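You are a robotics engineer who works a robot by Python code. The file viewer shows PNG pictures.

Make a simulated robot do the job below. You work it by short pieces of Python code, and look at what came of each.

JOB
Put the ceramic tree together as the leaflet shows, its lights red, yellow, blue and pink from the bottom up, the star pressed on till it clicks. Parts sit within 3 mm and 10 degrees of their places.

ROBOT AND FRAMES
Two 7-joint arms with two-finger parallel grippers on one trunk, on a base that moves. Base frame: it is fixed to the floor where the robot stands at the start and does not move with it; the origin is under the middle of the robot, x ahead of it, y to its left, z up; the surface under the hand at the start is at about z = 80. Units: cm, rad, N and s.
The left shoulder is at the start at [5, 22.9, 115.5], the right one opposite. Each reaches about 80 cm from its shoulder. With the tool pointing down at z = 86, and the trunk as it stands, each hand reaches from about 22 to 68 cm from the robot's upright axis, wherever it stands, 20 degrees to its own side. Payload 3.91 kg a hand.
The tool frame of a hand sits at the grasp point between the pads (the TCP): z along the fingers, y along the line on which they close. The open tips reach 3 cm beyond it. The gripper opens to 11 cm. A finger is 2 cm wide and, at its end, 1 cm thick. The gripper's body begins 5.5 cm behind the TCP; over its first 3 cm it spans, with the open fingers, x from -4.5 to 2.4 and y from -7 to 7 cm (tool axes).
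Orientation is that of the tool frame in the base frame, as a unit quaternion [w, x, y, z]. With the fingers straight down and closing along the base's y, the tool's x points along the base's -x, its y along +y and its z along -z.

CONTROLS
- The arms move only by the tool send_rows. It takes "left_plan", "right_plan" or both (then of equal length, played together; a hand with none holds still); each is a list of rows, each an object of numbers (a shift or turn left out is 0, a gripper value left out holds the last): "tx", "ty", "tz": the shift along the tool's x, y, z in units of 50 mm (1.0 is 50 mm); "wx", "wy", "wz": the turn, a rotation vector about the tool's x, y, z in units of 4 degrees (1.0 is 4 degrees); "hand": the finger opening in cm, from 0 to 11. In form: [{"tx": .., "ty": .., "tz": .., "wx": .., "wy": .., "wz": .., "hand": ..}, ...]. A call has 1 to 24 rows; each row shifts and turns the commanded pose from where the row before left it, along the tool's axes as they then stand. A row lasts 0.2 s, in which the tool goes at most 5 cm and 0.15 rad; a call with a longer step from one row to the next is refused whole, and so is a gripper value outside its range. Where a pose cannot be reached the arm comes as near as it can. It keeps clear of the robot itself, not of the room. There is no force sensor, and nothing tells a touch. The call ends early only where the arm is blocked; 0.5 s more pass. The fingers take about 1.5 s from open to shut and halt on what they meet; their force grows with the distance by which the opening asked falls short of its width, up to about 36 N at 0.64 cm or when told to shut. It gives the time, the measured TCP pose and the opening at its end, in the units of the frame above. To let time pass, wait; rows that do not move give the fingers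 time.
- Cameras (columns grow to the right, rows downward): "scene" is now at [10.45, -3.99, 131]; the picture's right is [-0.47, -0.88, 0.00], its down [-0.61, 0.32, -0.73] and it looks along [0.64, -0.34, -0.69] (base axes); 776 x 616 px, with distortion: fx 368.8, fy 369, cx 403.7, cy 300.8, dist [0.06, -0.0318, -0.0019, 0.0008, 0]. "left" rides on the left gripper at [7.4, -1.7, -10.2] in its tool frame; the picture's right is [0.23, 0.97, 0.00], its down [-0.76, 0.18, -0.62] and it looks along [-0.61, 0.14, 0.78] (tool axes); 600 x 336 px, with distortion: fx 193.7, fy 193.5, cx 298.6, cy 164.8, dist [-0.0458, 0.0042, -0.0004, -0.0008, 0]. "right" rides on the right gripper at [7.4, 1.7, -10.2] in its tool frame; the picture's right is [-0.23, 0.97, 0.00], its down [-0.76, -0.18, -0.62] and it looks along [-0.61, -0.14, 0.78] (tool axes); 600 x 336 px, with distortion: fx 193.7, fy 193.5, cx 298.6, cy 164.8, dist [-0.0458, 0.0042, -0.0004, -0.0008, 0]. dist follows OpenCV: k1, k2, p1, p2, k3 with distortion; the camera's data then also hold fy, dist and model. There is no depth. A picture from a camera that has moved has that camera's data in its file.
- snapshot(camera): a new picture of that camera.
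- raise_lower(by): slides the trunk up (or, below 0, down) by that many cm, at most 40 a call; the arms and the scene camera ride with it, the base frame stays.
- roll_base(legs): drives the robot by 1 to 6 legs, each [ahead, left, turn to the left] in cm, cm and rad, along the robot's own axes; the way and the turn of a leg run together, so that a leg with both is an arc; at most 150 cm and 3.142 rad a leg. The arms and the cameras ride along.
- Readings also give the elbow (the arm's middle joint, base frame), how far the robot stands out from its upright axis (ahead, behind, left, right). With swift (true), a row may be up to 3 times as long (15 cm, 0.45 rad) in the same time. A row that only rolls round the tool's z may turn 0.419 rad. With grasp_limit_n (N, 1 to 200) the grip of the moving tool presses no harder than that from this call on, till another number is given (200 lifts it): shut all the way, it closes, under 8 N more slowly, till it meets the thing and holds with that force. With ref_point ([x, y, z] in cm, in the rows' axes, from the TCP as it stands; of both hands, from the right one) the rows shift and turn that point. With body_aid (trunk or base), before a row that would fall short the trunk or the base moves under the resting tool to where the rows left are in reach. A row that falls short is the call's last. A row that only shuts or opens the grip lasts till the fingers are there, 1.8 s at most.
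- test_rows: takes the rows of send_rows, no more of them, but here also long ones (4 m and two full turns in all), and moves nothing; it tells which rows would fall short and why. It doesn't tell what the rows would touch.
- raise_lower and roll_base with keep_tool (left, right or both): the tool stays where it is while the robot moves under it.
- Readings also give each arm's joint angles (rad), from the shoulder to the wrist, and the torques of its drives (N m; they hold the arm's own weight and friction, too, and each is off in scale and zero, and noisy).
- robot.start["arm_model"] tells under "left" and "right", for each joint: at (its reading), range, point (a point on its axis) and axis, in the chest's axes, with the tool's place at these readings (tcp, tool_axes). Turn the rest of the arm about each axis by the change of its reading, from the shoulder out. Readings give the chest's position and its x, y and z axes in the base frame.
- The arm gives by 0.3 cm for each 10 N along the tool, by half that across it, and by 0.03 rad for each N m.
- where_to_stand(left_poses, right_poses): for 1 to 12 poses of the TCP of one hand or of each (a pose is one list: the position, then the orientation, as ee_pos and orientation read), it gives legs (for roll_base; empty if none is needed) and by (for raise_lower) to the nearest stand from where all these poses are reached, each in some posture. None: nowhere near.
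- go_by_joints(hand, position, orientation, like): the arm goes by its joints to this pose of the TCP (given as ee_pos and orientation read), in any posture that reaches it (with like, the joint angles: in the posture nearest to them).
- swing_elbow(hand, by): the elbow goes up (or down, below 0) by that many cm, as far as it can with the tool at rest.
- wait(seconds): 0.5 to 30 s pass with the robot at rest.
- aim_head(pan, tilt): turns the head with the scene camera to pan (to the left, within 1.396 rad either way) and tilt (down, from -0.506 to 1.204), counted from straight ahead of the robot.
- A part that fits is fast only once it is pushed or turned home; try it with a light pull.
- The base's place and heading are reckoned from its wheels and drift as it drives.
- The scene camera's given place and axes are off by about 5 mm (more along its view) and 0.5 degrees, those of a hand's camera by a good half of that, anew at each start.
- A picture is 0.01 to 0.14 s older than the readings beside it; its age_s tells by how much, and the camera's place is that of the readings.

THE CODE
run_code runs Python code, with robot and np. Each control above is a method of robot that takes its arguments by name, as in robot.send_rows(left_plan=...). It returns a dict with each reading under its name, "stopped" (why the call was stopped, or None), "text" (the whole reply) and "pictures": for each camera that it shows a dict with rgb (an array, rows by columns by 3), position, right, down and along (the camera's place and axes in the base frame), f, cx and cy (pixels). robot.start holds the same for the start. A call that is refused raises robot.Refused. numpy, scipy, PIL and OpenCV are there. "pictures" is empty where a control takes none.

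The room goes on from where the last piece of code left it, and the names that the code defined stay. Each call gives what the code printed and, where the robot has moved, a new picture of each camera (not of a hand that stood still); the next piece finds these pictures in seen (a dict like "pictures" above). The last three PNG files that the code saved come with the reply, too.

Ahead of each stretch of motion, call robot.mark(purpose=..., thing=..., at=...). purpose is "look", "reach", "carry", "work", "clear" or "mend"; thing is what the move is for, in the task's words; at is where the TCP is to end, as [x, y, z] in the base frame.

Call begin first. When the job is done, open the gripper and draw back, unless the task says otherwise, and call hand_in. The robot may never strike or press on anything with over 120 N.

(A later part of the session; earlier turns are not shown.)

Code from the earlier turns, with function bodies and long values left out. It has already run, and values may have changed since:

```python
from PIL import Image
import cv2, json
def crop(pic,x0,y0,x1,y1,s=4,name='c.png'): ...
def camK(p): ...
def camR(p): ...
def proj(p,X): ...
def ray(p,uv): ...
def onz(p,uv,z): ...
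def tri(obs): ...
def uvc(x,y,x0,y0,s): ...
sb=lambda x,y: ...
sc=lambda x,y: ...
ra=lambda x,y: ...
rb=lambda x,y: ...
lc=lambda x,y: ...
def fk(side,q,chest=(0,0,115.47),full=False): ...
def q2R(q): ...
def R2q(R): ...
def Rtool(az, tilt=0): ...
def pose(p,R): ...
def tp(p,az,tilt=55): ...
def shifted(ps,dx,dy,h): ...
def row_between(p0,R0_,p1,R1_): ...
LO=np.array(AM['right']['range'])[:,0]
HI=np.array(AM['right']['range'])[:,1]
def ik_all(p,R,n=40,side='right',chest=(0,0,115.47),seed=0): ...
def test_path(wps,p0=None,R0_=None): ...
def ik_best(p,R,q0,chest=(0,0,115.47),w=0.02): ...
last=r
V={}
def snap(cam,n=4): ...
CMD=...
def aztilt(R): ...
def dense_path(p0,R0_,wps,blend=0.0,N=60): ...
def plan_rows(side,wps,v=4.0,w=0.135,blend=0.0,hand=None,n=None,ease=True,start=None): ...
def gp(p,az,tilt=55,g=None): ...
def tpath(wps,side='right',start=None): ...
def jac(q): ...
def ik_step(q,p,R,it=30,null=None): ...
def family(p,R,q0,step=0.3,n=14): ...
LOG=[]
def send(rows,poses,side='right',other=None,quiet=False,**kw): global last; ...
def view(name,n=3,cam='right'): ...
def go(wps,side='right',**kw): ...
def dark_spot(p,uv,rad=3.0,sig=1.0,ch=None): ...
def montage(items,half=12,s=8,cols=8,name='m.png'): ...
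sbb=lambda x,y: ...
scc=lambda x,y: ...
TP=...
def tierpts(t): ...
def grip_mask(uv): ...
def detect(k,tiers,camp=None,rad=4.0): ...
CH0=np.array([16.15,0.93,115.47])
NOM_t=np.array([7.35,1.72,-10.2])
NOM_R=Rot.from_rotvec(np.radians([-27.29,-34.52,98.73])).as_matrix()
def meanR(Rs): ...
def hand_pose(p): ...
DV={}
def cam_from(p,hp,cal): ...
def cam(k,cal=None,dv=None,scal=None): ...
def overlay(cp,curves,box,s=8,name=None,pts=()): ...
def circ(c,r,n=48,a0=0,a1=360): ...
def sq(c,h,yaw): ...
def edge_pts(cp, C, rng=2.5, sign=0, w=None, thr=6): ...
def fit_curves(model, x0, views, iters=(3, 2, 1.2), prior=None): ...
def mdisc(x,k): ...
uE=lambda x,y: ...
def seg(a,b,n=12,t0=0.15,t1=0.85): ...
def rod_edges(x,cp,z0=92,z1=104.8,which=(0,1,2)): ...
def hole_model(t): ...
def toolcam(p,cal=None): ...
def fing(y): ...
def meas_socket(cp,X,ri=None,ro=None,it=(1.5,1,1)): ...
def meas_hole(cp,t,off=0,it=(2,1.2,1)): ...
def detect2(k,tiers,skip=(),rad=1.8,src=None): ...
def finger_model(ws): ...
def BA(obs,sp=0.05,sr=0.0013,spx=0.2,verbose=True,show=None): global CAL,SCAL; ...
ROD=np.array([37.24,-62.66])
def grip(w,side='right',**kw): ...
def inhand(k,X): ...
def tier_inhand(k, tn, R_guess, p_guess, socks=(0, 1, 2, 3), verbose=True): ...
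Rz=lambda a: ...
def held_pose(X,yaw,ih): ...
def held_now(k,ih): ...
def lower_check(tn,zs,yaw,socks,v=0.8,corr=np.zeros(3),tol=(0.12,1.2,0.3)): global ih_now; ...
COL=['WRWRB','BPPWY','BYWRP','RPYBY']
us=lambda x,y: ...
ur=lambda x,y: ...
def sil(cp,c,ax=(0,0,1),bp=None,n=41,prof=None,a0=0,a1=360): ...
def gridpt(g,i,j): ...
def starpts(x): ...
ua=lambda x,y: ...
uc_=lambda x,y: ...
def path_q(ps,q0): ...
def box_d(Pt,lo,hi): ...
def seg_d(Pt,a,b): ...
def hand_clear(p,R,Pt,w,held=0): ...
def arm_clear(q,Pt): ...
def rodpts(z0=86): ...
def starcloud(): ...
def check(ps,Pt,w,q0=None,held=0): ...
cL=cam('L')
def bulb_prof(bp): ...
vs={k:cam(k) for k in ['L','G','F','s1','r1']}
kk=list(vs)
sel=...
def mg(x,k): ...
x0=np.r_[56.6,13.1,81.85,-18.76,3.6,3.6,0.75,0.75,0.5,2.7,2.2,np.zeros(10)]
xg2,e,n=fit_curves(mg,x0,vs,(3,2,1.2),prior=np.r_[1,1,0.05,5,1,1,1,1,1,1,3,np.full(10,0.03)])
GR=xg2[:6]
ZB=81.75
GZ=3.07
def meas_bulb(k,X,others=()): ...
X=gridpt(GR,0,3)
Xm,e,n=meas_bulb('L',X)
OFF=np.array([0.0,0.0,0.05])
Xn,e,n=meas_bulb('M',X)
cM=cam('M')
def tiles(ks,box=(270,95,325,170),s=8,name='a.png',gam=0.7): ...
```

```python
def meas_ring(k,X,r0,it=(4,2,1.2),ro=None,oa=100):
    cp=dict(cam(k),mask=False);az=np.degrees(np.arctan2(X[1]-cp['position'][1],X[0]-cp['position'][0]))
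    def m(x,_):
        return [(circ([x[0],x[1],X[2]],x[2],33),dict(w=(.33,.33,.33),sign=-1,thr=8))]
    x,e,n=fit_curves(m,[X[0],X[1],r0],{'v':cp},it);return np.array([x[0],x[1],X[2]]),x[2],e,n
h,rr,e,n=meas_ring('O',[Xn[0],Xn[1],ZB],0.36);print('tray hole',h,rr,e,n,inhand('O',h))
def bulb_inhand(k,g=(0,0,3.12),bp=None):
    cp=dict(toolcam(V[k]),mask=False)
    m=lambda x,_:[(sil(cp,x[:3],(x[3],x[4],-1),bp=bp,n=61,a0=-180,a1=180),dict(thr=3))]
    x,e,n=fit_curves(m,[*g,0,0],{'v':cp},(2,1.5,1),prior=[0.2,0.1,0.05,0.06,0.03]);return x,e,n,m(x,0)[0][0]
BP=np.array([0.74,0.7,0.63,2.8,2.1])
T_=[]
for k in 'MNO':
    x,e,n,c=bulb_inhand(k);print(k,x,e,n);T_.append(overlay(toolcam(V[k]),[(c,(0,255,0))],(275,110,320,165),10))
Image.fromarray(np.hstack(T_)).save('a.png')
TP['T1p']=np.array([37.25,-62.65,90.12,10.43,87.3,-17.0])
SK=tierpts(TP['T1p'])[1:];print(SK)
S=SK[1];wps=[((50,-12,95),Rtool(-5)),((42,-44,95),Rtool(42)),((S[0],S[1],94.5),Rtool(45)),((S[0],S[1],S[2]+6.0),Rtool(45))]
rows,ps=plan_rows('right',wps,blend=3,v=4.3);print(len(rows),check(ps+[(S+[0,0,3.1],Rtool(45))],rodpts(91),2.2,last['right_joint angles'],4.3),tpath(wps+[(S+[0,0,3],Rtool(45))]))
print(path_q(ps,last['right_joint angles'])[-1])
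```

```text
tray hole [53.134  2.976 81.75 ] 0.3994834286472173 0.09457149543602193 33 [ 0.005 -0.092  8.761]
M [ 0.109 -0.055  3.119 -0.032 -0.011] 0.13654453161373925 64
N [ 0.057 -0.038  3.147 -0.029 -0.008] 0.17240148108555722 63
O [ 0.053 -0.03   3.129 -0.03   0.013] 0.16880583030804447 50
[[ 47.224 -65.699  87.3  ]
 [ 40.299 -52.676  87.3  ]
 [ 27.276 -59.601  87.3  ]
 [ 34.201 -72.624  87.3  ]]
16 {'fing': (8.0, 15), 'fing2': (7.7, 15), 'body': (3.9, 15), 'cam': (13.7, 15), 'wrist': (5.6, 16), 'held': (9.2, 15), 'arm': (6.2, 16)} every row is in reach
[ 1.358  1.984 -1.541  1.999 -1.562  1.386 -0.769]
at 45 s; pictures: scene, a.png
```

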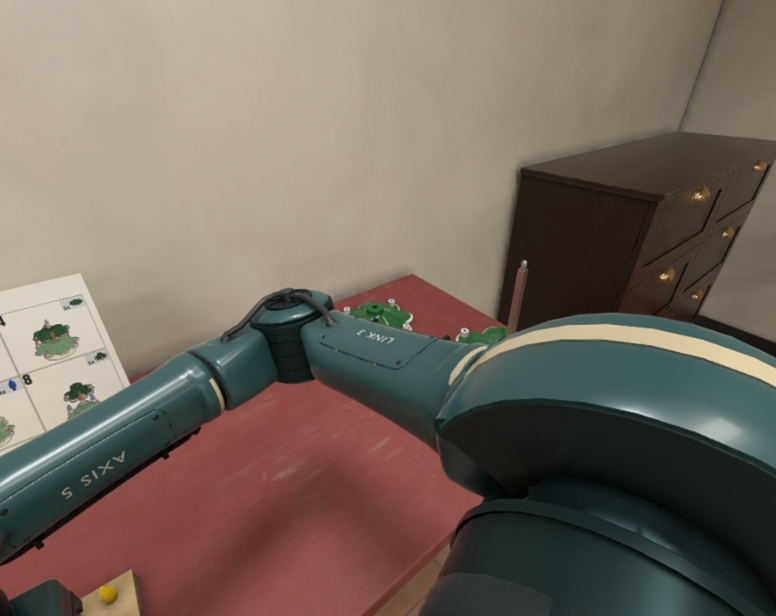

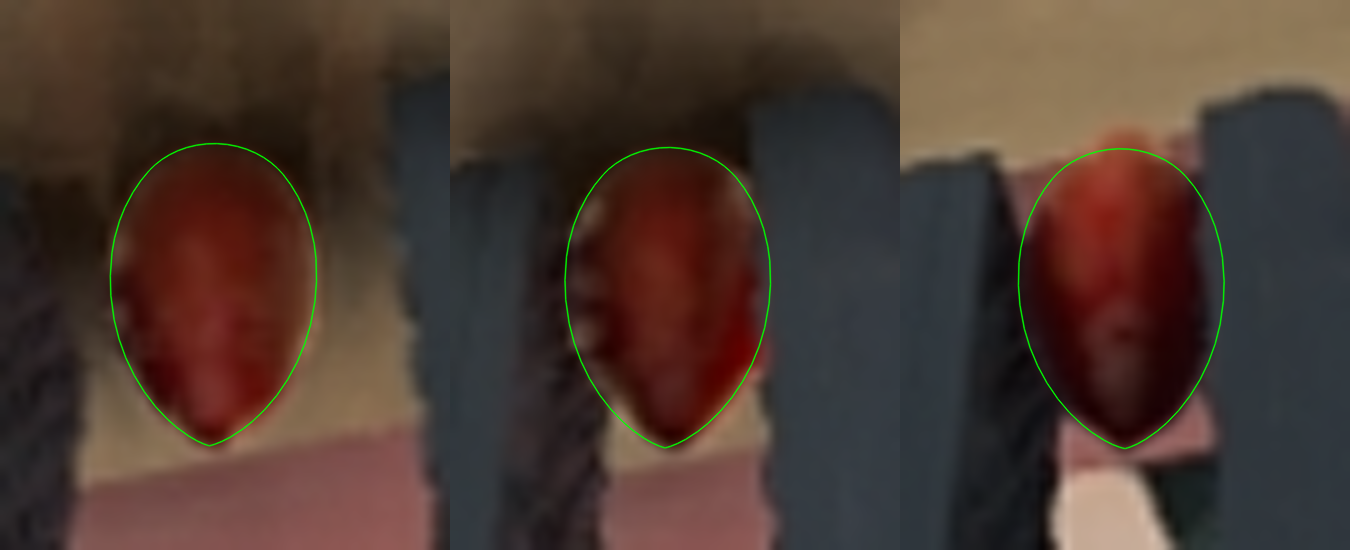

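```python
send(rows,ps);view('P',3)
h,rr,e,n=meas_ring('P',S,0.365);print('socket',h,rr,e,n,inhand('P',h))
x,e,n,c=bulb_inhand('P');print(x,e,n)
overlay(cam('P'),[(circ(h,rr),(0,255,0))],(255,80,345,170),10,'a.png');
```

```text
t 48.3 p [ 40.29 -52.73  93.35] dp [-0.01 -0.05  0.05] dr [-0.005  0.002 -0.003] w 1.35 q [ 1.35  1.99 -1.53  2.   -1.56  1.39 -0.77] el [ 11. -51. 118.] ch [16.14, 0.97, 115.39]
socket [ 40.277 -52.641  87.3  ] 0.3799277412888257 0.09611623624192797 33 [ 0.153 -0.087  6.063]
[ 0.055 -0.034  3.15  -0.036  0.018] 0.12910086865862958 54
at 48 s; pictures: scene, right, a.png
```

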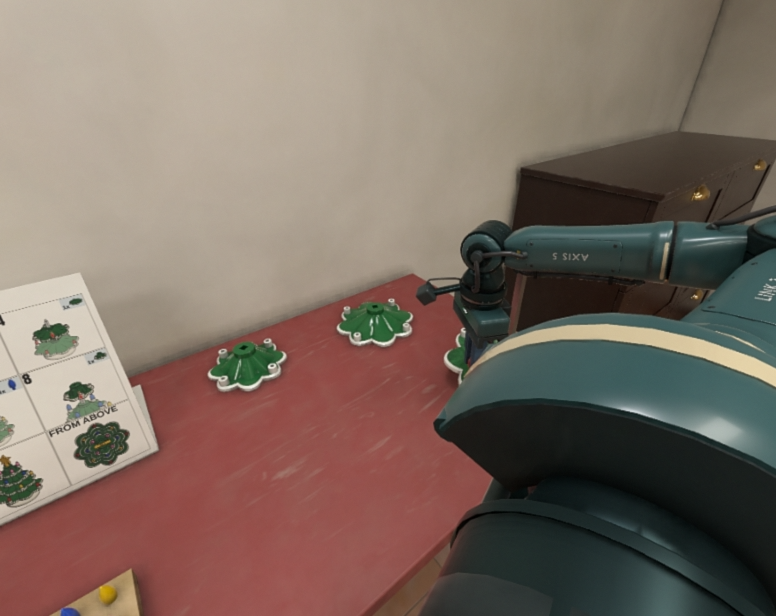

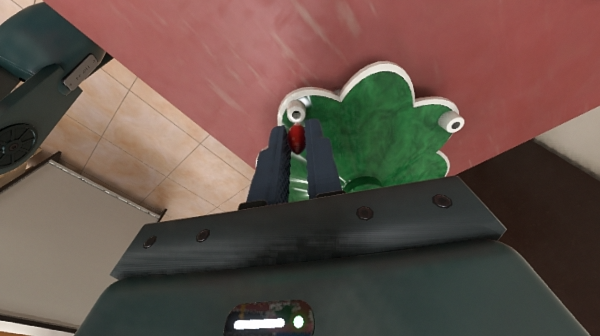

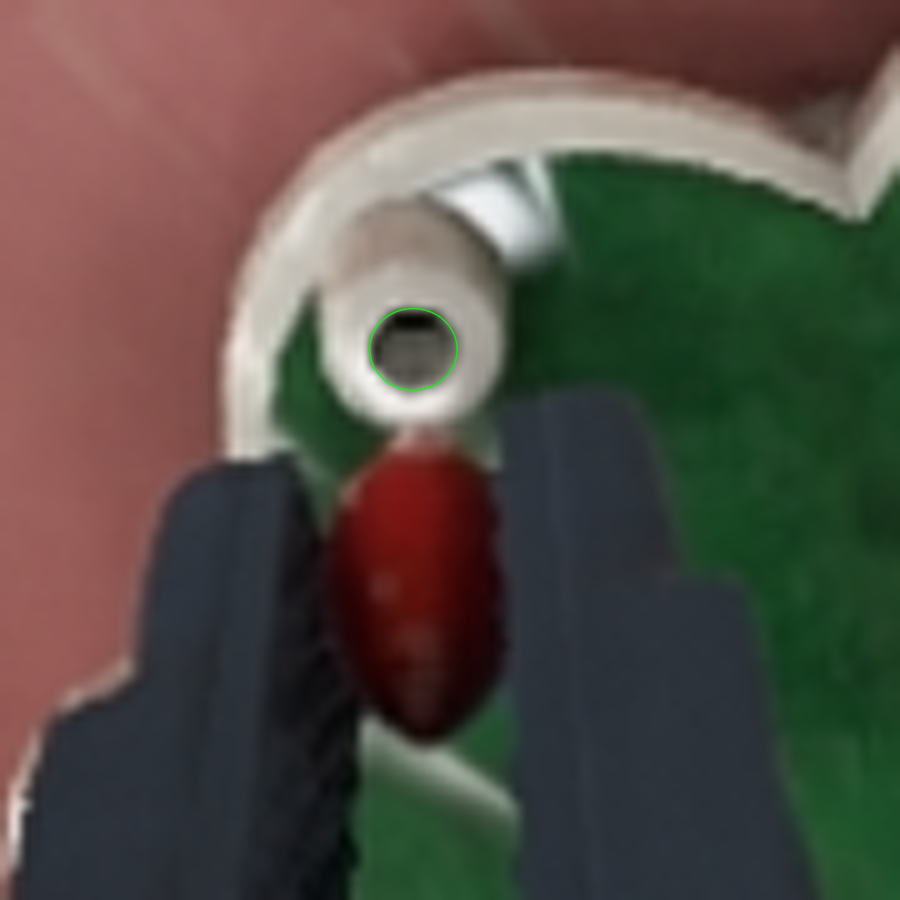

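```python
def to_gap(k,h,peg,gap,zb):
    # commanded TCP so that the peg (tool xy) is over hole h, bulb base 'gap' above it
    pos,R=V[k]['hp'];return V[k]['log']['cmd'][0]+(np.array(h)+[0,0,gap]-(pos+R@np.array([peg[0],peg[1],zb])))
p1=to_gap('P',h,(0.07,-0.03),0.65,3.13);Rc=CMD['right'][1]
go([(p1+[0,0,1.0],Rc),(p1,Rc)],v=0.6);view('Q',3)
x,e,n,c=bulb_inhand('Q');print(x,e,n,'lag',V['Q']['hp'][0]-p1,LOG[-2]['tq'],LOG[-1]['tq'])
tiles(['P','Q'],(265,90,330,170),9)
```

```text
t 49.8 p [ 40.45 -52.75  91.18] dp [ 0.14 -0.15  0.16] dr [-0.004  0.    -0.003] w 1.35 q [ 1.33  1.97 -1.58  2.   -1.59  1.31 -0.76] el [ 11. -51. 118.] ch [16.14, 0.97, 115.39]
Traceback (most recent call last):
  File "code49", line 7, in <module>
    x,e,n,c=bulb_inhand('Q');print(x,e,n,'lag',V['Q']['hp'][0]-p1,LOG[-2]['tq'],LOG[-1]['tq'])
                                               ~~~~~~^^^^^^
KeyError: 'hp'
at 50 s; pictures: scene, right
```

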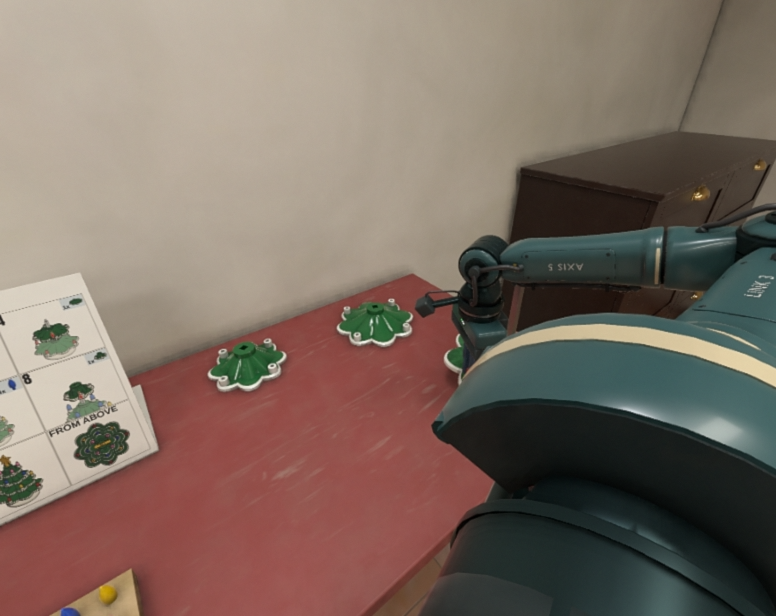

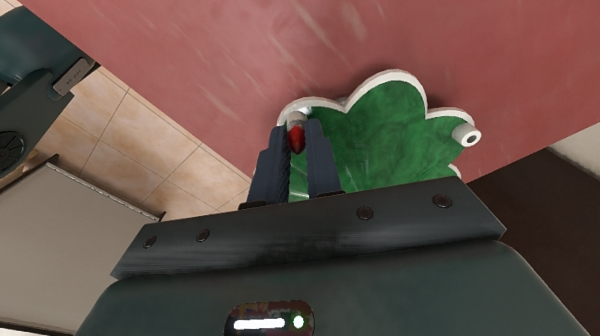

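```python
def view(name,n=3,cam_='right'):
    p=snap(cam_,n); p['log']=LOG[-1] if LOG else None; V[name]=p; DV.pop(name,None)
    if cam_=='right': p['hp']=hand_pose(p)
    return p
cam('Q')
x,e,n,c=bulb_inhand('Q');print(x,e,n,'lag',V['Q']['hp'][0]-p1,LOG[-2]['tq'],LOG[-1]['tq'])
def pose3(k):
    p=V[k];l=p['log'];Rc=camR(p)@NOM_R.T;pc=p['position']-Rc@NOM_t;pf,Rf=fk('right',l['q'],CH0)
    print(k,'read',(l['p']-l['cmd'][0]).round(2),'cam',(pc-l['cmd'][0]).round(2),'fk',(pf-l['cmd'][0]).round(2))
for k in 'GHIJKLMNOPQ':pose3(k)
for k in 'PQ':
    h0,rr,e,n=meas_ring(k,SK[0],0.365);print(k,'S0',h0,rr,e,n)
tiles(['P','Q'],(265,90,330,170),9)
```

```text
[-0.651 -0.182  4.358 -0.09  -0.002] 0.21329710338568605 54 lag [ 0.065 -0.102  0.182] [ 1.96  4.45  7.25 -0.4  -0.04  0.1  -0.03] [ 2.18  3.98  6.77 -0.51 -0.11  0.   -0.02]
G read [ 0.15 -0.13  0.09] cam [ 0.17 -0.1   0.06] fk [ 0.05 -0.06  0.06]
H read [ 0.13 -0.14  0.09] cam [ 0.16 -0.11  0.05] fk [ 0.02 -0.13  0.03]
I read [ 0.21 -0.05  0.06] cam [ 0.02 -0.12  0.03] fk [ 0.05 -0.11  0.03]
J read [ 0.04 -0.17  0.17] cam [ 0.09 -0.14  0.19] fk [-0.   -0.06  0.16]
K read [ 0.13 -0.03  0.26] cam [ 0.12 -0.05  0.19] fk [-0.02 -0.07  0.03]
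L read [-0.21  0.    0.02] cam [-0.07  0.01  0.12] fk [-0.23 -0.04  0.19]
M read [-0.11 -0.13  0.01] cam [-0.17 -0.1   0.18] fk [-0.19 -0.09  0.08]
N read [-0.08 -0.14 -0.01] cam [-0.14 -0.12  0.17] fk [-0.16 -0.09  0.07]
O read [-0.06 -0.11  0.26] cam [-0.17 -0.16  0.24] fk [-0.17 -0.09  0.22]
P read [-0.01 -0.05  0.05] cam [-0.03 -0.11 -0.02] fk [-0.15 -0.12  0.16]
Q read [ 0.14 -0.15  0.16] cam [ 0.06 -0.1   0.15] fk [ 0.   -0.06  0.23]
P S0 [ 47.269 -65.744  87.3  ] 0.373891041219245 0.09166558847803002 33
Q S0 [ 47.313 -65.809  87.3  ] 0.37832125490249546 0.00936421421320733 33
at 50 s; pictures: a.png
```

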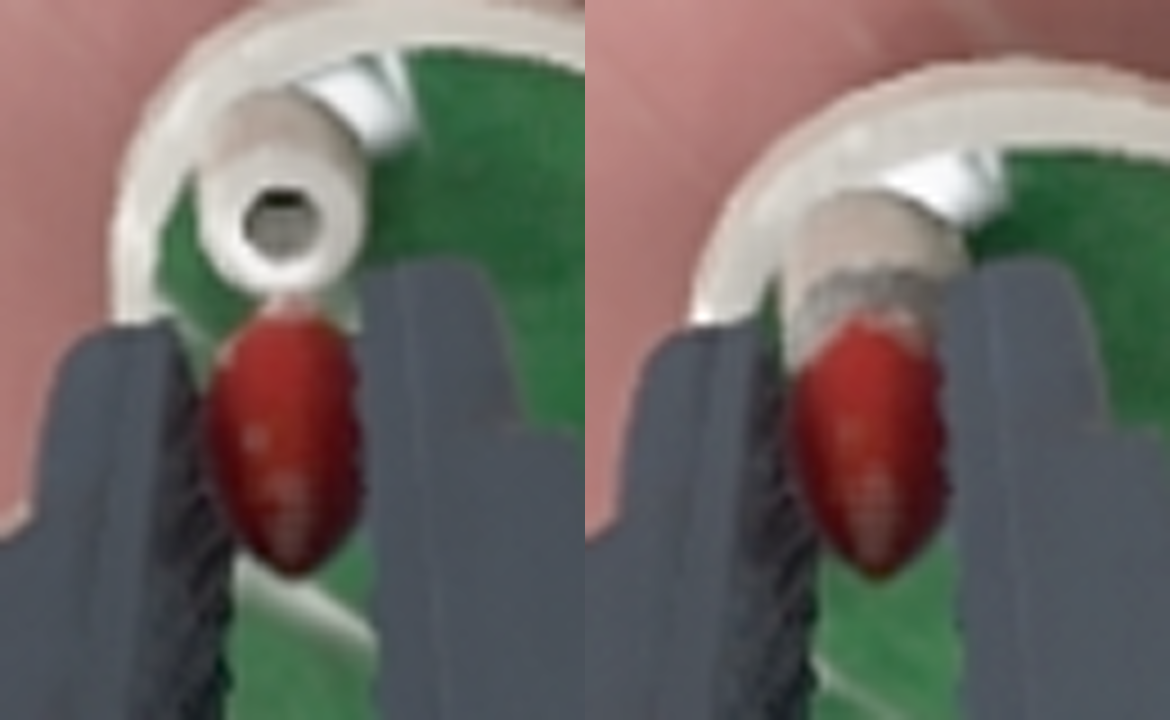

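```python
def bulb_tip(k,g=(0.05,-0.03,3.13),ax=(-0.03,0.01,-1)):
    cp=dict(toolcam(V[k]),mask=False)
    m=lambda x,_:[(sil(cp,np.array(g)+[x[0],x[1],0],ax,n=31,a0=105,a1=255),dict(thr=3))]
    x,e,n=fit_curves(m,[0,0],{'v':cp},(3,1.5,1),prior=[0.3,0.3]);return x,e,n
go([(p1-[0,0,0.8],Rc)],v=0.3);view('R',3)
for k in 'NOPQR':print(k,bulb_tip(k))
pose3('R');print(LOG[-1]['tq'],V['R']['hp'][0],meas_ring('R',SK[0],0.365))
tiles(['Q','R'],(265,90,330,170),9)
```

```text
t 51.0 p [ 40.28 -52.72  90.4 ] dp [-0.03 -0.12  0.18] dr [-0.006 -0.    -0.003] w 1.35 q [ 1.32  1.96 -1.6   1.99 -1.6   1.29 -0.75] el [ 12. -51. 118.] ch [16.14, 0.98, 115.39]
N (array([ 0.021, -0.037]), 0.14934094836902911, 32)
O (array([0.002, 0.006]), 0.08775168855557754, 29)
P (array([0.006, 0.013]), 0.09701651277328337, 28)
Q (array([0.008, 0.005]), 0.08774200177211346, 28)
R (array([ 0.003, -0.002]), 0.0860880945264377, 30)
R read [-0.03 -0.12  0.18] cam [-0.06 -0.03  0.16] fk [ 0.03 -0.09  0.33]
[ 2.39  4.24  6.64 -0.43 -0.03  0.06 -0.02] [ 40.293 -52.676  90.441] (array([ 47.22 , -65.803,  87.3  ]), np.float64(0.3813838521987356), 0.09559037064949362, 33)
at 51 s; pictures: scene, right, a.png
```

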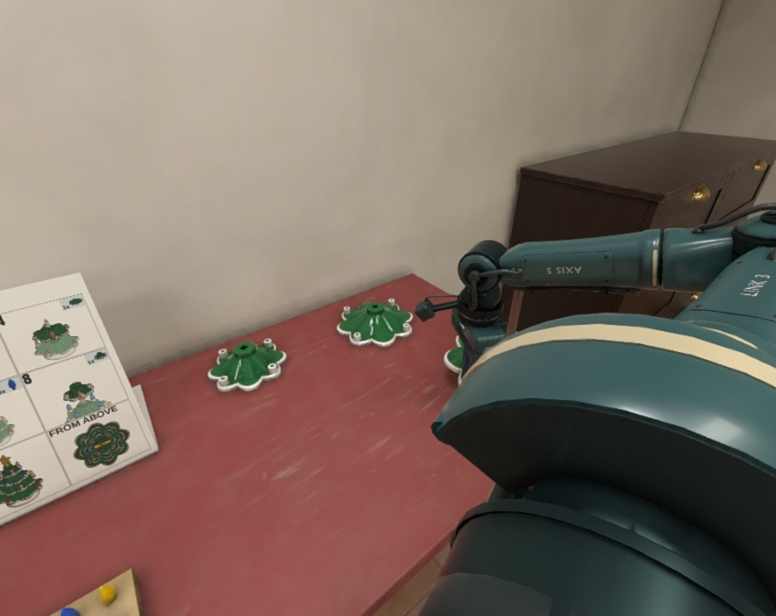

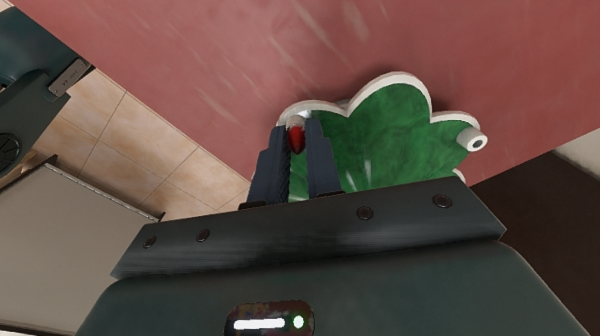

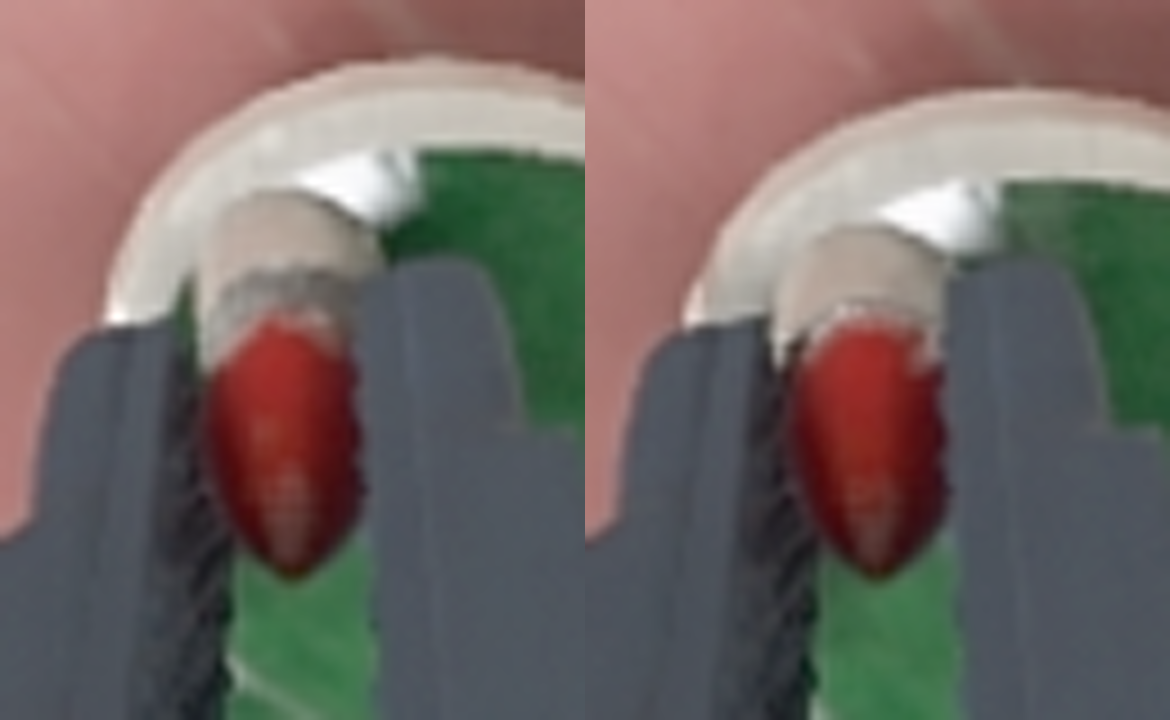

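```python
TAKEN={(0,3)};PLACED=[np.array(SK[1])];TIERS=[('T1',90.12,12.0,-17.0)];CNT=[0]
def bulbcloud(X): 
    return np.vstack([circ([X[0],X[1],X[2]+z],r_,9) for z,r_ in((0.1,.65),(0.7,.75),(1.5,.62),(2.2,.35),(2.8,.02))])
def conecloud(c,ztop,R,h=5.0):
    return np.vstack([circ([c[0],c[1],ztop],2.1,25)]+[circ([c[0],c[1],ztop-1-(h-1.7)*(r_-2.1)/(R-2.1)],r_,60) for r_ in np.linspace(2.1,R,14)])
LOOSE={'T2':9.8,'T3':7.8,'T4':6.0};STAR_IN_TRAY=True
def obstacles(skip_tray=None,skip_placed=None):
    L=[rodpts(TIERS[-1][1])]+[conecloud(ROD,t[1],t[2]) for t in TIERS]
    L+=[bulbcloud(X) for n,X in enumerate(PLACED) if n!=skip_placed]
    L+=[bulbcloud(gridpt(GR,i,j)) for i in range(4) for j in range(5) if (i,j) not in TAKEN and (i,j)!=skip_tray]
    L+=[conecloud(TP[t][:2],TP[t][2],R) for t,R in LOOSE.items()]
    if STAR_IN_TRAY: L.append(starcloud())
    return np.vstack(L)
def bestq():return last['right_joint angles']
def fl(a): return [float(x) for x in a]
def route_to_tray(ij,az,via):
    X=gridpt(GR,*ij)+[-0.03,0.1,0]
    p,R=CMD['right']
    return via+[((X[0],X[1],91.5),Rtool(az)),((X[0],X[1],88.7),Rtool(az))]
def preview(wps,w,held=0,skip_tray=None,skip_placed=None,extra=None,start=None,q0=None,blend=3,v=4.3):
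    rows,ps=plan_rows('right',wps,blend=blend,v=v,start=start)
    _,pd=plan_rows('right',wps+(extra or []),blend=blend,v=1.2,w=0.05,start=start,ease=False)
    q0=bestq() if q0 is None else q0
    m=check(pd,obstacles(skip_tray,skip_placed),w,q0,held);qs=path_q(pd,q0)
    print(len(rows),'rows;',{k:v[0] for k,v in m.items()},'q_end',qs[-1].round(2),'margin %.2f'%min(min((q-LO).min(),(HI-q).min()) for q in qs))
    return rows,ps,m,qs[-1]
# plan: current -> red(0,1) -> S3 ; -> red(2,3) -> S0 ; -> red(3,0) -> S2
p,R=CMD['right']
w_a=route_to_tray((0,1),-19,[(p+[0,0,5],R),((45,-35,96),Rtool(30))])
rows,ps,m,q=preview(w_a,2.6,skip_tray=(0,1),skip_placed=0,extra=[(w_a[-1][0]-np.array([0,0,3.85]),Rtool(-19))]);print(tpath(w_a))
X=gridpt(GR,0,1);st=(np.array([X[0],X[1],84.85]),Rtool(-19));TAKEN.add((0,1))
S=SK[3]
for nm,via,az in [('robot side',[((42,-25,98),Rtool(-30)),((27,-52,99),Rtool(-60)),((25,-68,98),Rtool(-80))],-80),('far side',[((52,-25,100),Rtool(-19)),((51,-60,102),Rtool(-30)),((44,-73,100),Rtool(-65))],-80),('over',[((45,-30,106),Rtool(-30)),((40,-54,113),Rtool(-50)),((34.2,-72.6,112.5),Rtool(-80))],-80)]:
    w_b=[(st[0]+[0,0,7],st[1])]+via+[((S[0],S[1],96.5),Rtool(az)),((S[0],S[1],93.3),Rtool(az))]
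    print(nm);preview(w_b,2.2,4.3,start=st,q0=q);print(tpath(w_a+[st]+w_b))
TAKEN.remove((0,1))
```

```text
18 rows; {'fing': 0.5, 'fing2': 0.6, 'body': 3.1, 'cam': 7.9, 'wrist': 5.7, 'arm': 6.6} q_end [ 1.25 -0.   -1.58  1.46 -1.88  1.53  1.8 ] margin 0.13
every row is in reach
robot side
26 rows; {'fing': 0.9, 'fing2': 1.7, 'body': 1.9, 'cam': 3.8, 'wrist': 5.6, 'held': 1.9, 'arm': 6.7} q_end [ 1.37  1.91 -1.59  1.21 -1.43  1.4   0.69] margin -0.10
right hand would fall short: row 7, 8, 9, 10 (row 7: joint 4 at its end (1 is at the shoulder); short by 4.8 cm and 0.017 rad; another posture of the arm reaches the last pose; with body_aid the robot looks for a place from which the rows are in reach)
far side
27 rows; {'fing': 0.9, 'fing2': 1.7, 'body': 3.8, 'cam': 9.0, 'wrist': 5.6, 'held': 1.9, 'arm': 6.7} q_end [ 1.33  1.91 -1.57  1.21 -1.42  1.39  0.69] margin 0.27
every row is in reach
over
28 rows; {'fing': 0.9, 'fing2': 1.7, 'body': 3.8, 'cam': 9.0, 'wrist': 5.6, 'held': 0.8, 'arm': 6.7} q_end [ 1.47  1.91 -1.64  1.21 -1.48  1.43  0.69] margin -0.08
every row is in reach
at 51 s; pictures: scene
```

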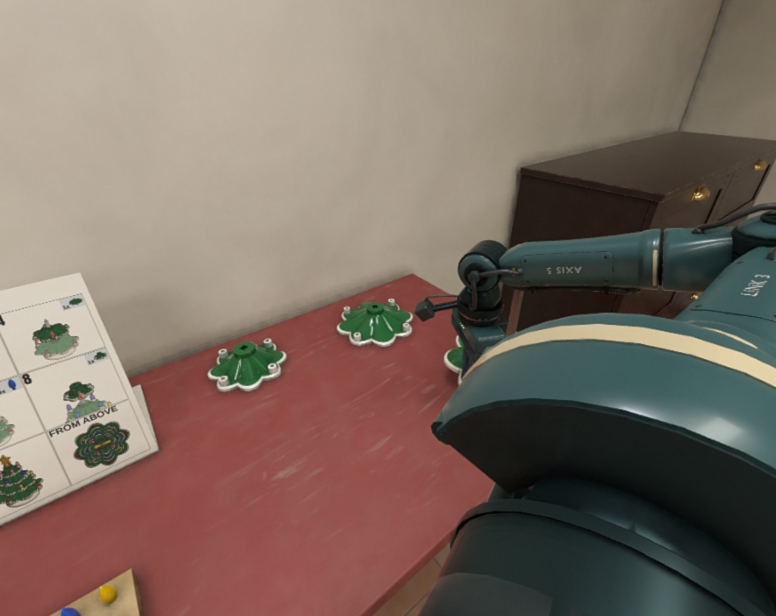

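```python
NAMES={'R':'red','Y':'yellow','B':'blue','P':'pink'}
def nk(s): CNT[0]+=1;return f'{s}{CNT[0]}'
def release(thing,w=2.4,up=4.0):
    p,R=CMD['right'];robot.mark(purpose="clear",thing=thing,at=fl(p))
    grip(w,quiet=True);k=nk('rel');view(k,2);print('released: tip shift',bulb_tip(k));return k
def reach_light(ij,az,via,skip_placed=None,w=2.6,test_only=False):
    p,R=CMD['right'];X=gridpt(GR,*ij)+[-0.03,0.1,0]
    wps=route_to_tray(ij,az,via)
    rows,ps,m,q=preview(wps,w,skip_tray=ij,skip_placed=skip_placed,extra=[((X[0],X[1],84.85),Rtool(az))])
    t_=tpath(wps+[((X[0],X[1],84.85),Rtool(az))]);print(t_)
    if test_only: return q
    assert t_.startswith('every') and min(v[0] for kk,v in m.items() if kk in('body','cam','wrist','arm'))>1.2
    for i,rw in enumerate(rows):
        if i>=3: rw['hand']=w
    robot.mark(purpose="reach",thing=NAMES[COL[ij[0]][ij[1]]]+" light",at=[float(X[0]),float(X[1]),84.85])
    send(rows,ps);k=nk('hov');view(k,2)
    Xm,e,n=meas_bulb(k,X);print('bulb',Xm,'vs grid',(Xm-X)[:2].round(2),round(e,2),n)
    assert np.linalg.norm(Xm-X)<0.35 and n>30
    pos,Rh=V[k]['hp'];tgt=CMD['right'][0]+(np.array([Xm[0],Xm[1],84.85])-pos);tgt[2]=0.5*tgt[2]+0.5*84.74
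    Rc=CMD['right'][1];go([((tgt[0],tgt[1],87.6),Rc),(tgt,Rc)],v=1.3,quiet=True);k2=nk('low');view(k2,2)
    d,e,n=bulb_tip(k2);print('before closing: tip offset',d,round(e,2),n,'tcp z %.2f'%V[k2]['hp'][0][2])
    assert abs(d[0])<0.35 and abs(d[1])<0.25
    grip(0,grasp_limit_n=20,quiet=True);k3=nk('grip');view(k3,2);d,e,n=bulb_tip(k3);print('gripped: w',last['right_width'],'tip offset',d,round(e,2),n)
    assert 1.2<last['right_width']<1.5
    TAKEN.add(ij);global HELD;HELD=dict(ij=ij,zb=V[k3]['hp'][0][2]-81.72,d=d,ks=[k,k2,k3]);return HELD
k=release('red light')
p,R=CMD['right']
reach_light((0,1),-19,[(p+[0,0,5],R),((45,-35,96),Rtool(30))],skip_placed=0)
tiles([k]+HELD['ks'],(265,85,330,170),5)
```

```text
released: tip shift (array([-0.005,  0.006]), 0.13235545917318114, 30)
18 rows; {'fing': 0.5, 'fing2': 0.6, 'body': 3.1, 'cam': 7.9, 'wrist': 5.7, 'arm': 6.6} q_end [ 1.25 -0.   -1.58  1.46 -1.89  1.53  1.8 ] margin 0.13
every row is in reach
t 55.7 p [55.53  9.97 88.74] dp [0.04 0.17 0.04] dr [-0.005 -0.003  0.002] w 2.63 q [ 1.32 -0.01 -1.54  1.49 -1.82  1.58  1.82] el [ 51. -20. 108.] ch [16.13, 0.95, 115.57]
bulb [55.548  9.721 81.7  ] vs grid [ 0.06 -0.08] 0.38 35
before closing: tip offset [ 0.017 -0.24 ] 0.1 32 tcp z 84.91
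gripped: w 1.37 tip offset [-0.006  0.052] 0.09 27
at 58 s; pictures: scene, right, a.png
```

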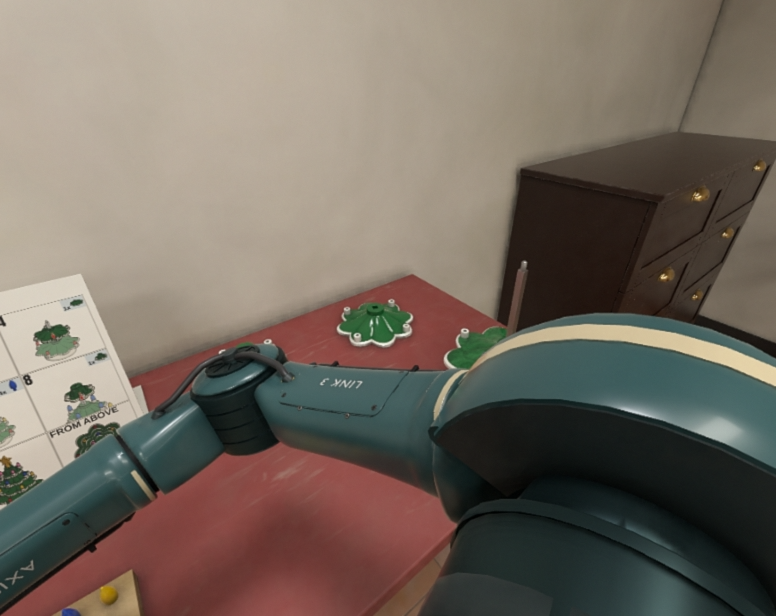

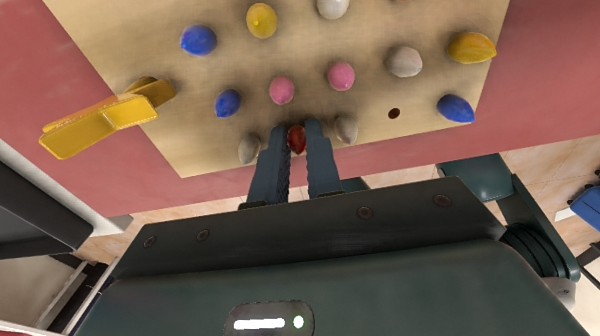

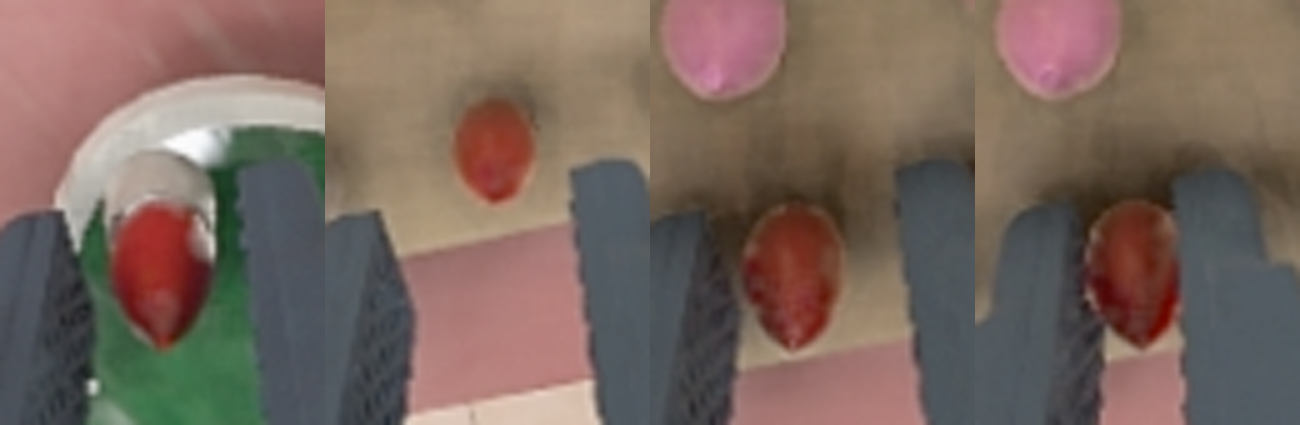

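```python
for k in HELD['ks']: pose3(k)
X=gridpt(GR,0,1)
for k in HELD['ks'][:2]+['L','M','O']:
    cp=dict(cam(k),mask=False);res=[]
    for ij in [(0,1),(1,0),(1,1),(1,2),(2,1),(0,4),(1,4)]:
        try:
            Xm,e,n=meas_bulb(k,gridpt(GR,*ij));res.append((ij,(Xm-gridpt(GR,*ij))[:2].round(2).tolist(),round(e,2),n))
        except Exception as ex: pass
    print(k,res)
k=HELD['ks'][0];cp=cam(k);Xm,e,n=meas_bulb(k,X)
overlay(cp,[(sil(cp,Xm),(0,255,0))],(275,90,325,140),14,'a.png');
```

```text
hov2 read [0.04 0.17 0.04] cam [ 0.02  0.14 -0.  ] fk [-0.    0.12 -0.05]
low3 read [ 0.   -0.04  0.14] cam [-0.12  0.15  0.16] fk [-0.13 -0.02  0.03]
grip4 read [0.01 0.01 0.02] cam [0.05 0.15 0.03] fk [-0.08  0.05  0.08]
hov2 [((0, 1), [0.03, 0.02], 0.36, 35), ((1, 0), [-0.05, 0.01], 0.14, 30), ((1, 1), [-0.01, 0.11], 0.3, 41), ((1, 2), [0.0, 0.1], 0.19, 36), ((2, 1), [0.02, 0.12], 0.17, 41), ((0, 4), [0.05, 0.12], 0.22, 41), ((1, 4), [0.03, 0.1], 0.25, 38)]
low3 [((0, 1), [0.02, 0.16], 0.42, 38), ((1, 0), [-0.06, 0.1], 0.38, 38), ((1, 1), [-0.05, 0.17], 0.2, 38), ((1, 2), [-0.05, 0.16], 0.31, 37), ((2, 1), [-0.01, 0.17], 0.39, 40), ((0, 4), [-0.02, 0.15], 0.19, 41), ((1, 4), [-0.02, 0.12], 0.37, 35)]
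L [((0, 1), [-0.06, 0.16], 0.2, 41), ((1, 0), [-0.04, 0.16], 0.19, 41), ((1, 1), [-0.01, 0.19], 0.43, 39), ((1, 2), [-0.03, 0.18], 0.21, 29), ((2, 1), [0.01, 0.17], 0.4, 40), ((0, 4), [0.0, 0.15], 0.3, 41), ((1, 4), [-0.06, 0.15], 0.29, 41)]
M [((0, 1), [-0.06, 0.08], 0.19, 41), ((1, 0), [-0.06, 0.11], 0.23, 41), ((1, 1), [-0.03, 0.1], 0.34, 41), ((1, 2), [-0.07, 0.14], 0.42, 29), ((2, 1), [-0.01, 0.1], 0.32, 40), ((0, 4), [-0.03, 0.11], 0.33, 40), ((1, 4), [-0.07, 0.08], 0.21, 36)]
O [((0, 1), [-0.09, 0.1], 0.21, 41), ((1, 0), [-0.06, 0.13], 0.3, 41), ((1, 1), [-0.05, 0.16], 0.44, 37), ((1, 2), [-0.06, 0.16], 0.23, 33), ((2, 1), [-0.01, 0.11], 0.32, 40), ((0, 4), [-0.04, 0.11], 0.21, 41), ((1, 4), [-0.1, 0.1], 0.23, 41)]
at 58 s; pictures: a.png
```

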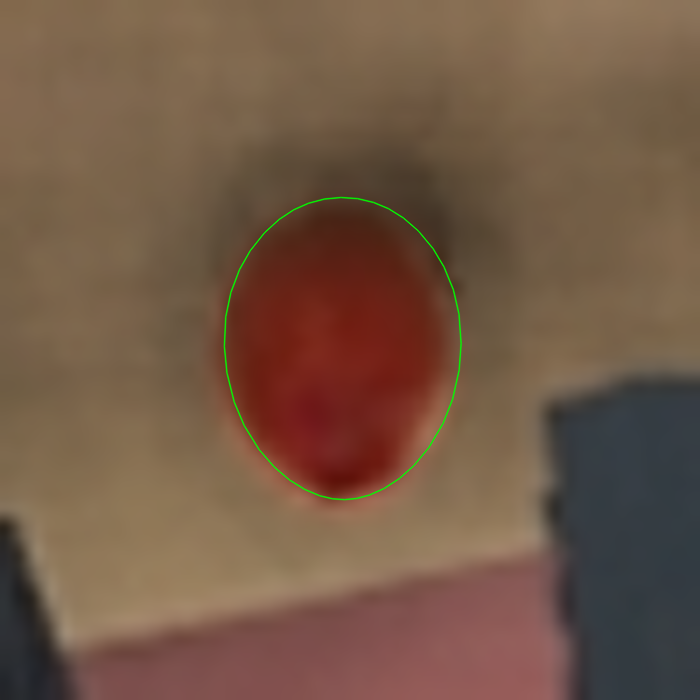

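```python
GR=GR+np.array([-0.04,0.13,0,0,0,0])
def grid_off(k):
    cp=cam(k);ds=[]
    for i in range(4):
        for j in range(5):
            X=gridpt(GR,i,j);uv=proj(cp,X+[0,0,1])[0]
            if not(120<uv[0]<480 and 18<uv[1]<200) or any(grip_mask2(uv+o) for o in([0,0],[10,8],[-10,8],[0,14])): continue
            try:
                if (i,j) in TAKEN:
                    h,rr,e,n=meas_ring(k,[X[0],X[1],ZB],0.4)
                    if e<0.2 and n>28 and 0.33<rr<0.46: ds+=[(h-X)[:2]]*2
                else:
                    Xm,e,n=meas_bulb(k,X)
                    if n>30: ds.append((Xm-X)[:2])
            except ValueError: pass
    ds=np.array(ds);return np.median(ds,0),len(ds),ds.std(0)
def grip_mask2(uv):
    u,v=uv
    if v>218-(u-150)*(218-172)/(470-150)-4: return True
    for poly in ([(222,212),(245,152),(262,126),(278,126),(284,150),(280,206)],[(313,116),(332,114),(345,138),(364,192),(322,198)]):
        if cv2.pointPolygonTest(np.array(poly,np.float32),(float(u),float(v)),True)>-1: return True
    return False
for k in ['L','M','hov2','low3']:print(k,grid_off(k))
def reach_light(ij,az,via,skip_placed=None,w=2.6,test_only=False,minclear=1.2,zg=84.85):
    p,R=CMD['right'];X=gridpt(GR,*ij)
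    wps=via+[((X[0],X[1],91.5),Rtool(az)),((X[0],X[1],88.7),Rtool(az))]
    rows,ps,m,q=preview(wps,w,skip_tray=ij,skip_placed=skip_placed,extra=[((X[0],X[1],zg),Rtool(az))])
    t_=tpath(wps+[((X[0],X[1],zg),Rtool(az))]);print(t_)
    if test_only: return q
    assert t_.startswith('every') and min(v[0] for kk,v in m.items() if kk in('body','cam','wrist','arm'))>minclear
    for i,rw in enumerate(rows):
        if i>=3: rw['hand']=w
    robot.mark(purpose="reach",thing=NAMES[COL[ij[0]][ij[1]]]+" light",at=[float(X[0]),float(X[1]),zg])
    send(rows,ps);k=nk('hov');view(k,2)
    d,n,sd=grid_off(k);off=V[k]['hp'][0]-CMD['right'][0];print('grid offset',d.round(2),n,sd.round(2),'lag',off.round(2))
    assert np.linalg.norm(d)<0.35 and n>=3
    tgt=np.array([X[0]+d[0],X[1]+d[1],zg])-(0.6*off+0.4*np.array([-0.1,-0.04,0.12]))
    Rc=CMD['right'][1];go([((tgt[0],tgt[1],87.6),Rc),(tgt,Rc)],v=1.3,quiet=True);k2=nk('low');view(k2,2)
    d,e,n=bulb_tip(k2);print('before closing: tip offset',d,round(e,2),n,'tcp z %.2f'%V[k2]['hp'][0][2],'lag',(V[k2]['hp'][0]-tgt).round(2))
    assert abs(d[0])<0.35 and abs(d[1])<0.27
    grip(0,grasp_limit_n=20,quiet=True);k3=nk('grip');view(k3,2);d,e,n=bulb_tip(k3);print('gripped: w',last['right_width'],'tip offset',d,round(e,2),n)
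    assert 1.2<last['right_width']<1.5
    TAKEN.add(ij);global HELD;HELD=dict(ij=ij,zb=(V[k3]['hp'][0][2]+V[k2]['hp'][0][2])/2-81.72,d=d,ks=[k,k2,k3]);return HELD
def carry_light(S,az,via,zpre=3.0,minclear=1.5,test_only=False):
    p,R=CMD['right'];Rz_=Rtool(az) if np.isscalar(az) else az
    wps=[(p+[0,0,7],R)]+via+[((S[0],S[1],S[2]+6+zpre),Rz_),((S[0],S[1],S[2]+6.0),Rz_)];ex=[(S+[0,0,3.1],Rz_)]
    rows,ps,m,q=preview(wps,2.4,4.3,extra=ex);t_=tpath(wps+ex);print(t_)
    if test_only: return q
    assert t_.startswith('every') and min(v[0] for kk,v in m.items() if kk in('body','cam','wrist','arm'))>minclear
    r0,p0=plan_rows('right',[(p+[0,0,1.6],R)],n=2,ease=False);r0=[row_between(p,R,p+[0,0,0.5],R),row_between(p+[0,0,0.5],R,p+[0,0,1.6],R)]
    rows,ps=plan_rows('right',wps,blend=3,v=4.3,start=(p+[0,0,1.6],R))
    robot.mark(purpose="carry",thing=NAMES[COL[HELD['ij'][0]][HELD['ij'][1]]]+" light",at=fl(S+[0,0,3.1]))
    send(r0+rows,ps);k=nk('sock');view(k,3)
    h,rr,e,n=meas_ring(k,S,0.375);d,e2,n2=bulb_tip(k)
    print('socket',h,'vs model',(h-S)[:2].round(2),'r %.3f'%rr,round(e,2),n,'in hand',inhand(k,h).round(2),'| tip',d,round(e2,2),n2,'w',last['right_width'])
    HELD.update(h=h,ok=(e<0.2 and n>=28 and 0.33<rr<0.42 and np.linalg.norm(h-S)<0.4 and np.abs(d-HELD['d']).max()<0.15),k=k,d2=d,S=S);HELD['ks'].append(k)
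def set_light():
    H=HELD;assert H['ok'];d=H['d2']
    peg=(0.04+d[0]-0.7*(H['zb']-3.13)*-1,-0.02-0.7*d[1])
    p1=to_gap(H['k'],H['h'],peg,0.62,H['zb']);Rc=CMD['right'][1]
    go([(p1+[0,0,1.1],Rc),(p1,Rc)],v=0.7,quiet=True);k=nk('in');view(k,2);H['ks'].append(k)
    d3,e,n=bulb_tip(k);lag=V[k]['hp'][0]-p1;l0=V[H['k']]['hp'][0]-V[H['k']]['log']['cmd'][0]
    print('entered: peg',np.round(peg,2),'tip shift',(d3-d).round(2),'lag',lag.round(2),'was',l0.round(2),'dtq',(LOG[-1]['tq']-LOG[-2]['tq']).round(1))
    assert np.abs(d3-d).max()<0.12 and lag[2]-l0[2]<0.25 and lag[2]<0.35
    go([(p1-[0,0,0.75],Rc)],v=0.38,quiet=True);k=nk('home');view(k,2);H['ks'].append(k)
    d4,e,n=bulb_tip(k);print('home: tip shift',(d4-d).round(2),'base above socket %.2f'%(V[k]['hp'][0][2]-H['zb']-H['S'][2]),'lag',(V[k]['hp'][0]-CMD['right'][0]).round(2),'dtq',(LOG[-1]['tq']-LOG[-2]['tq']).round(1))
    PLACED.append(np.array(H['h']))
carry_light(SK[3],-80,[((52,-25,99),Rtool(-19)),((51,-60,101),Rtool(-30)),((44,-73,99.5),Rtool(-65))])
tiles(HELD['ks'][-2:],(265,85,330,170),8)
```

```text
L (array([0.005, 0.035]), 9, array([0.025, 0.015]))
M (array([-0.003, -0.026]), 8, array([0.027, 0.018]))
hov2 (array([ 0.073, -0.027]), 9, array([0.027, 0.026]))
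low3 (array([0.019, 0.025]), 9, array([0.026, 0.018]))
27 rows; {'fing': 0.6, 'fing2': 1.6, 'body': 3.8, 'cam': 9.0, 'wrist': 5.6, 'held': -0.2, 'arm': 5.5} q_end [ 1.35  1.88 -1.68  1.2  -1.39  1.3   0.68] margin 0.30
every row is in reach
t 65.0 p [ 34.5  -72.65  93.57] dp [ 0.3  -0.03  0.27] dr [-0.004 -0.002  0.007] w 1.37 q [ 1.2   1.91 -1.5   1.22 -1.36  1.35  0.68] el [ 13. -52. 119.] ch [16.17, 0.92, 115.29]
socket [ 34.155 -72.428  87.3  ] vs model [-0.05  0.2 ] r 0.375 0.09 33 in hand [-0.21  0.25  6.31] | tip [0.007 0.055] 0.1 31 w 1.37
at 65 s; pictures: scene, right, a.png
```

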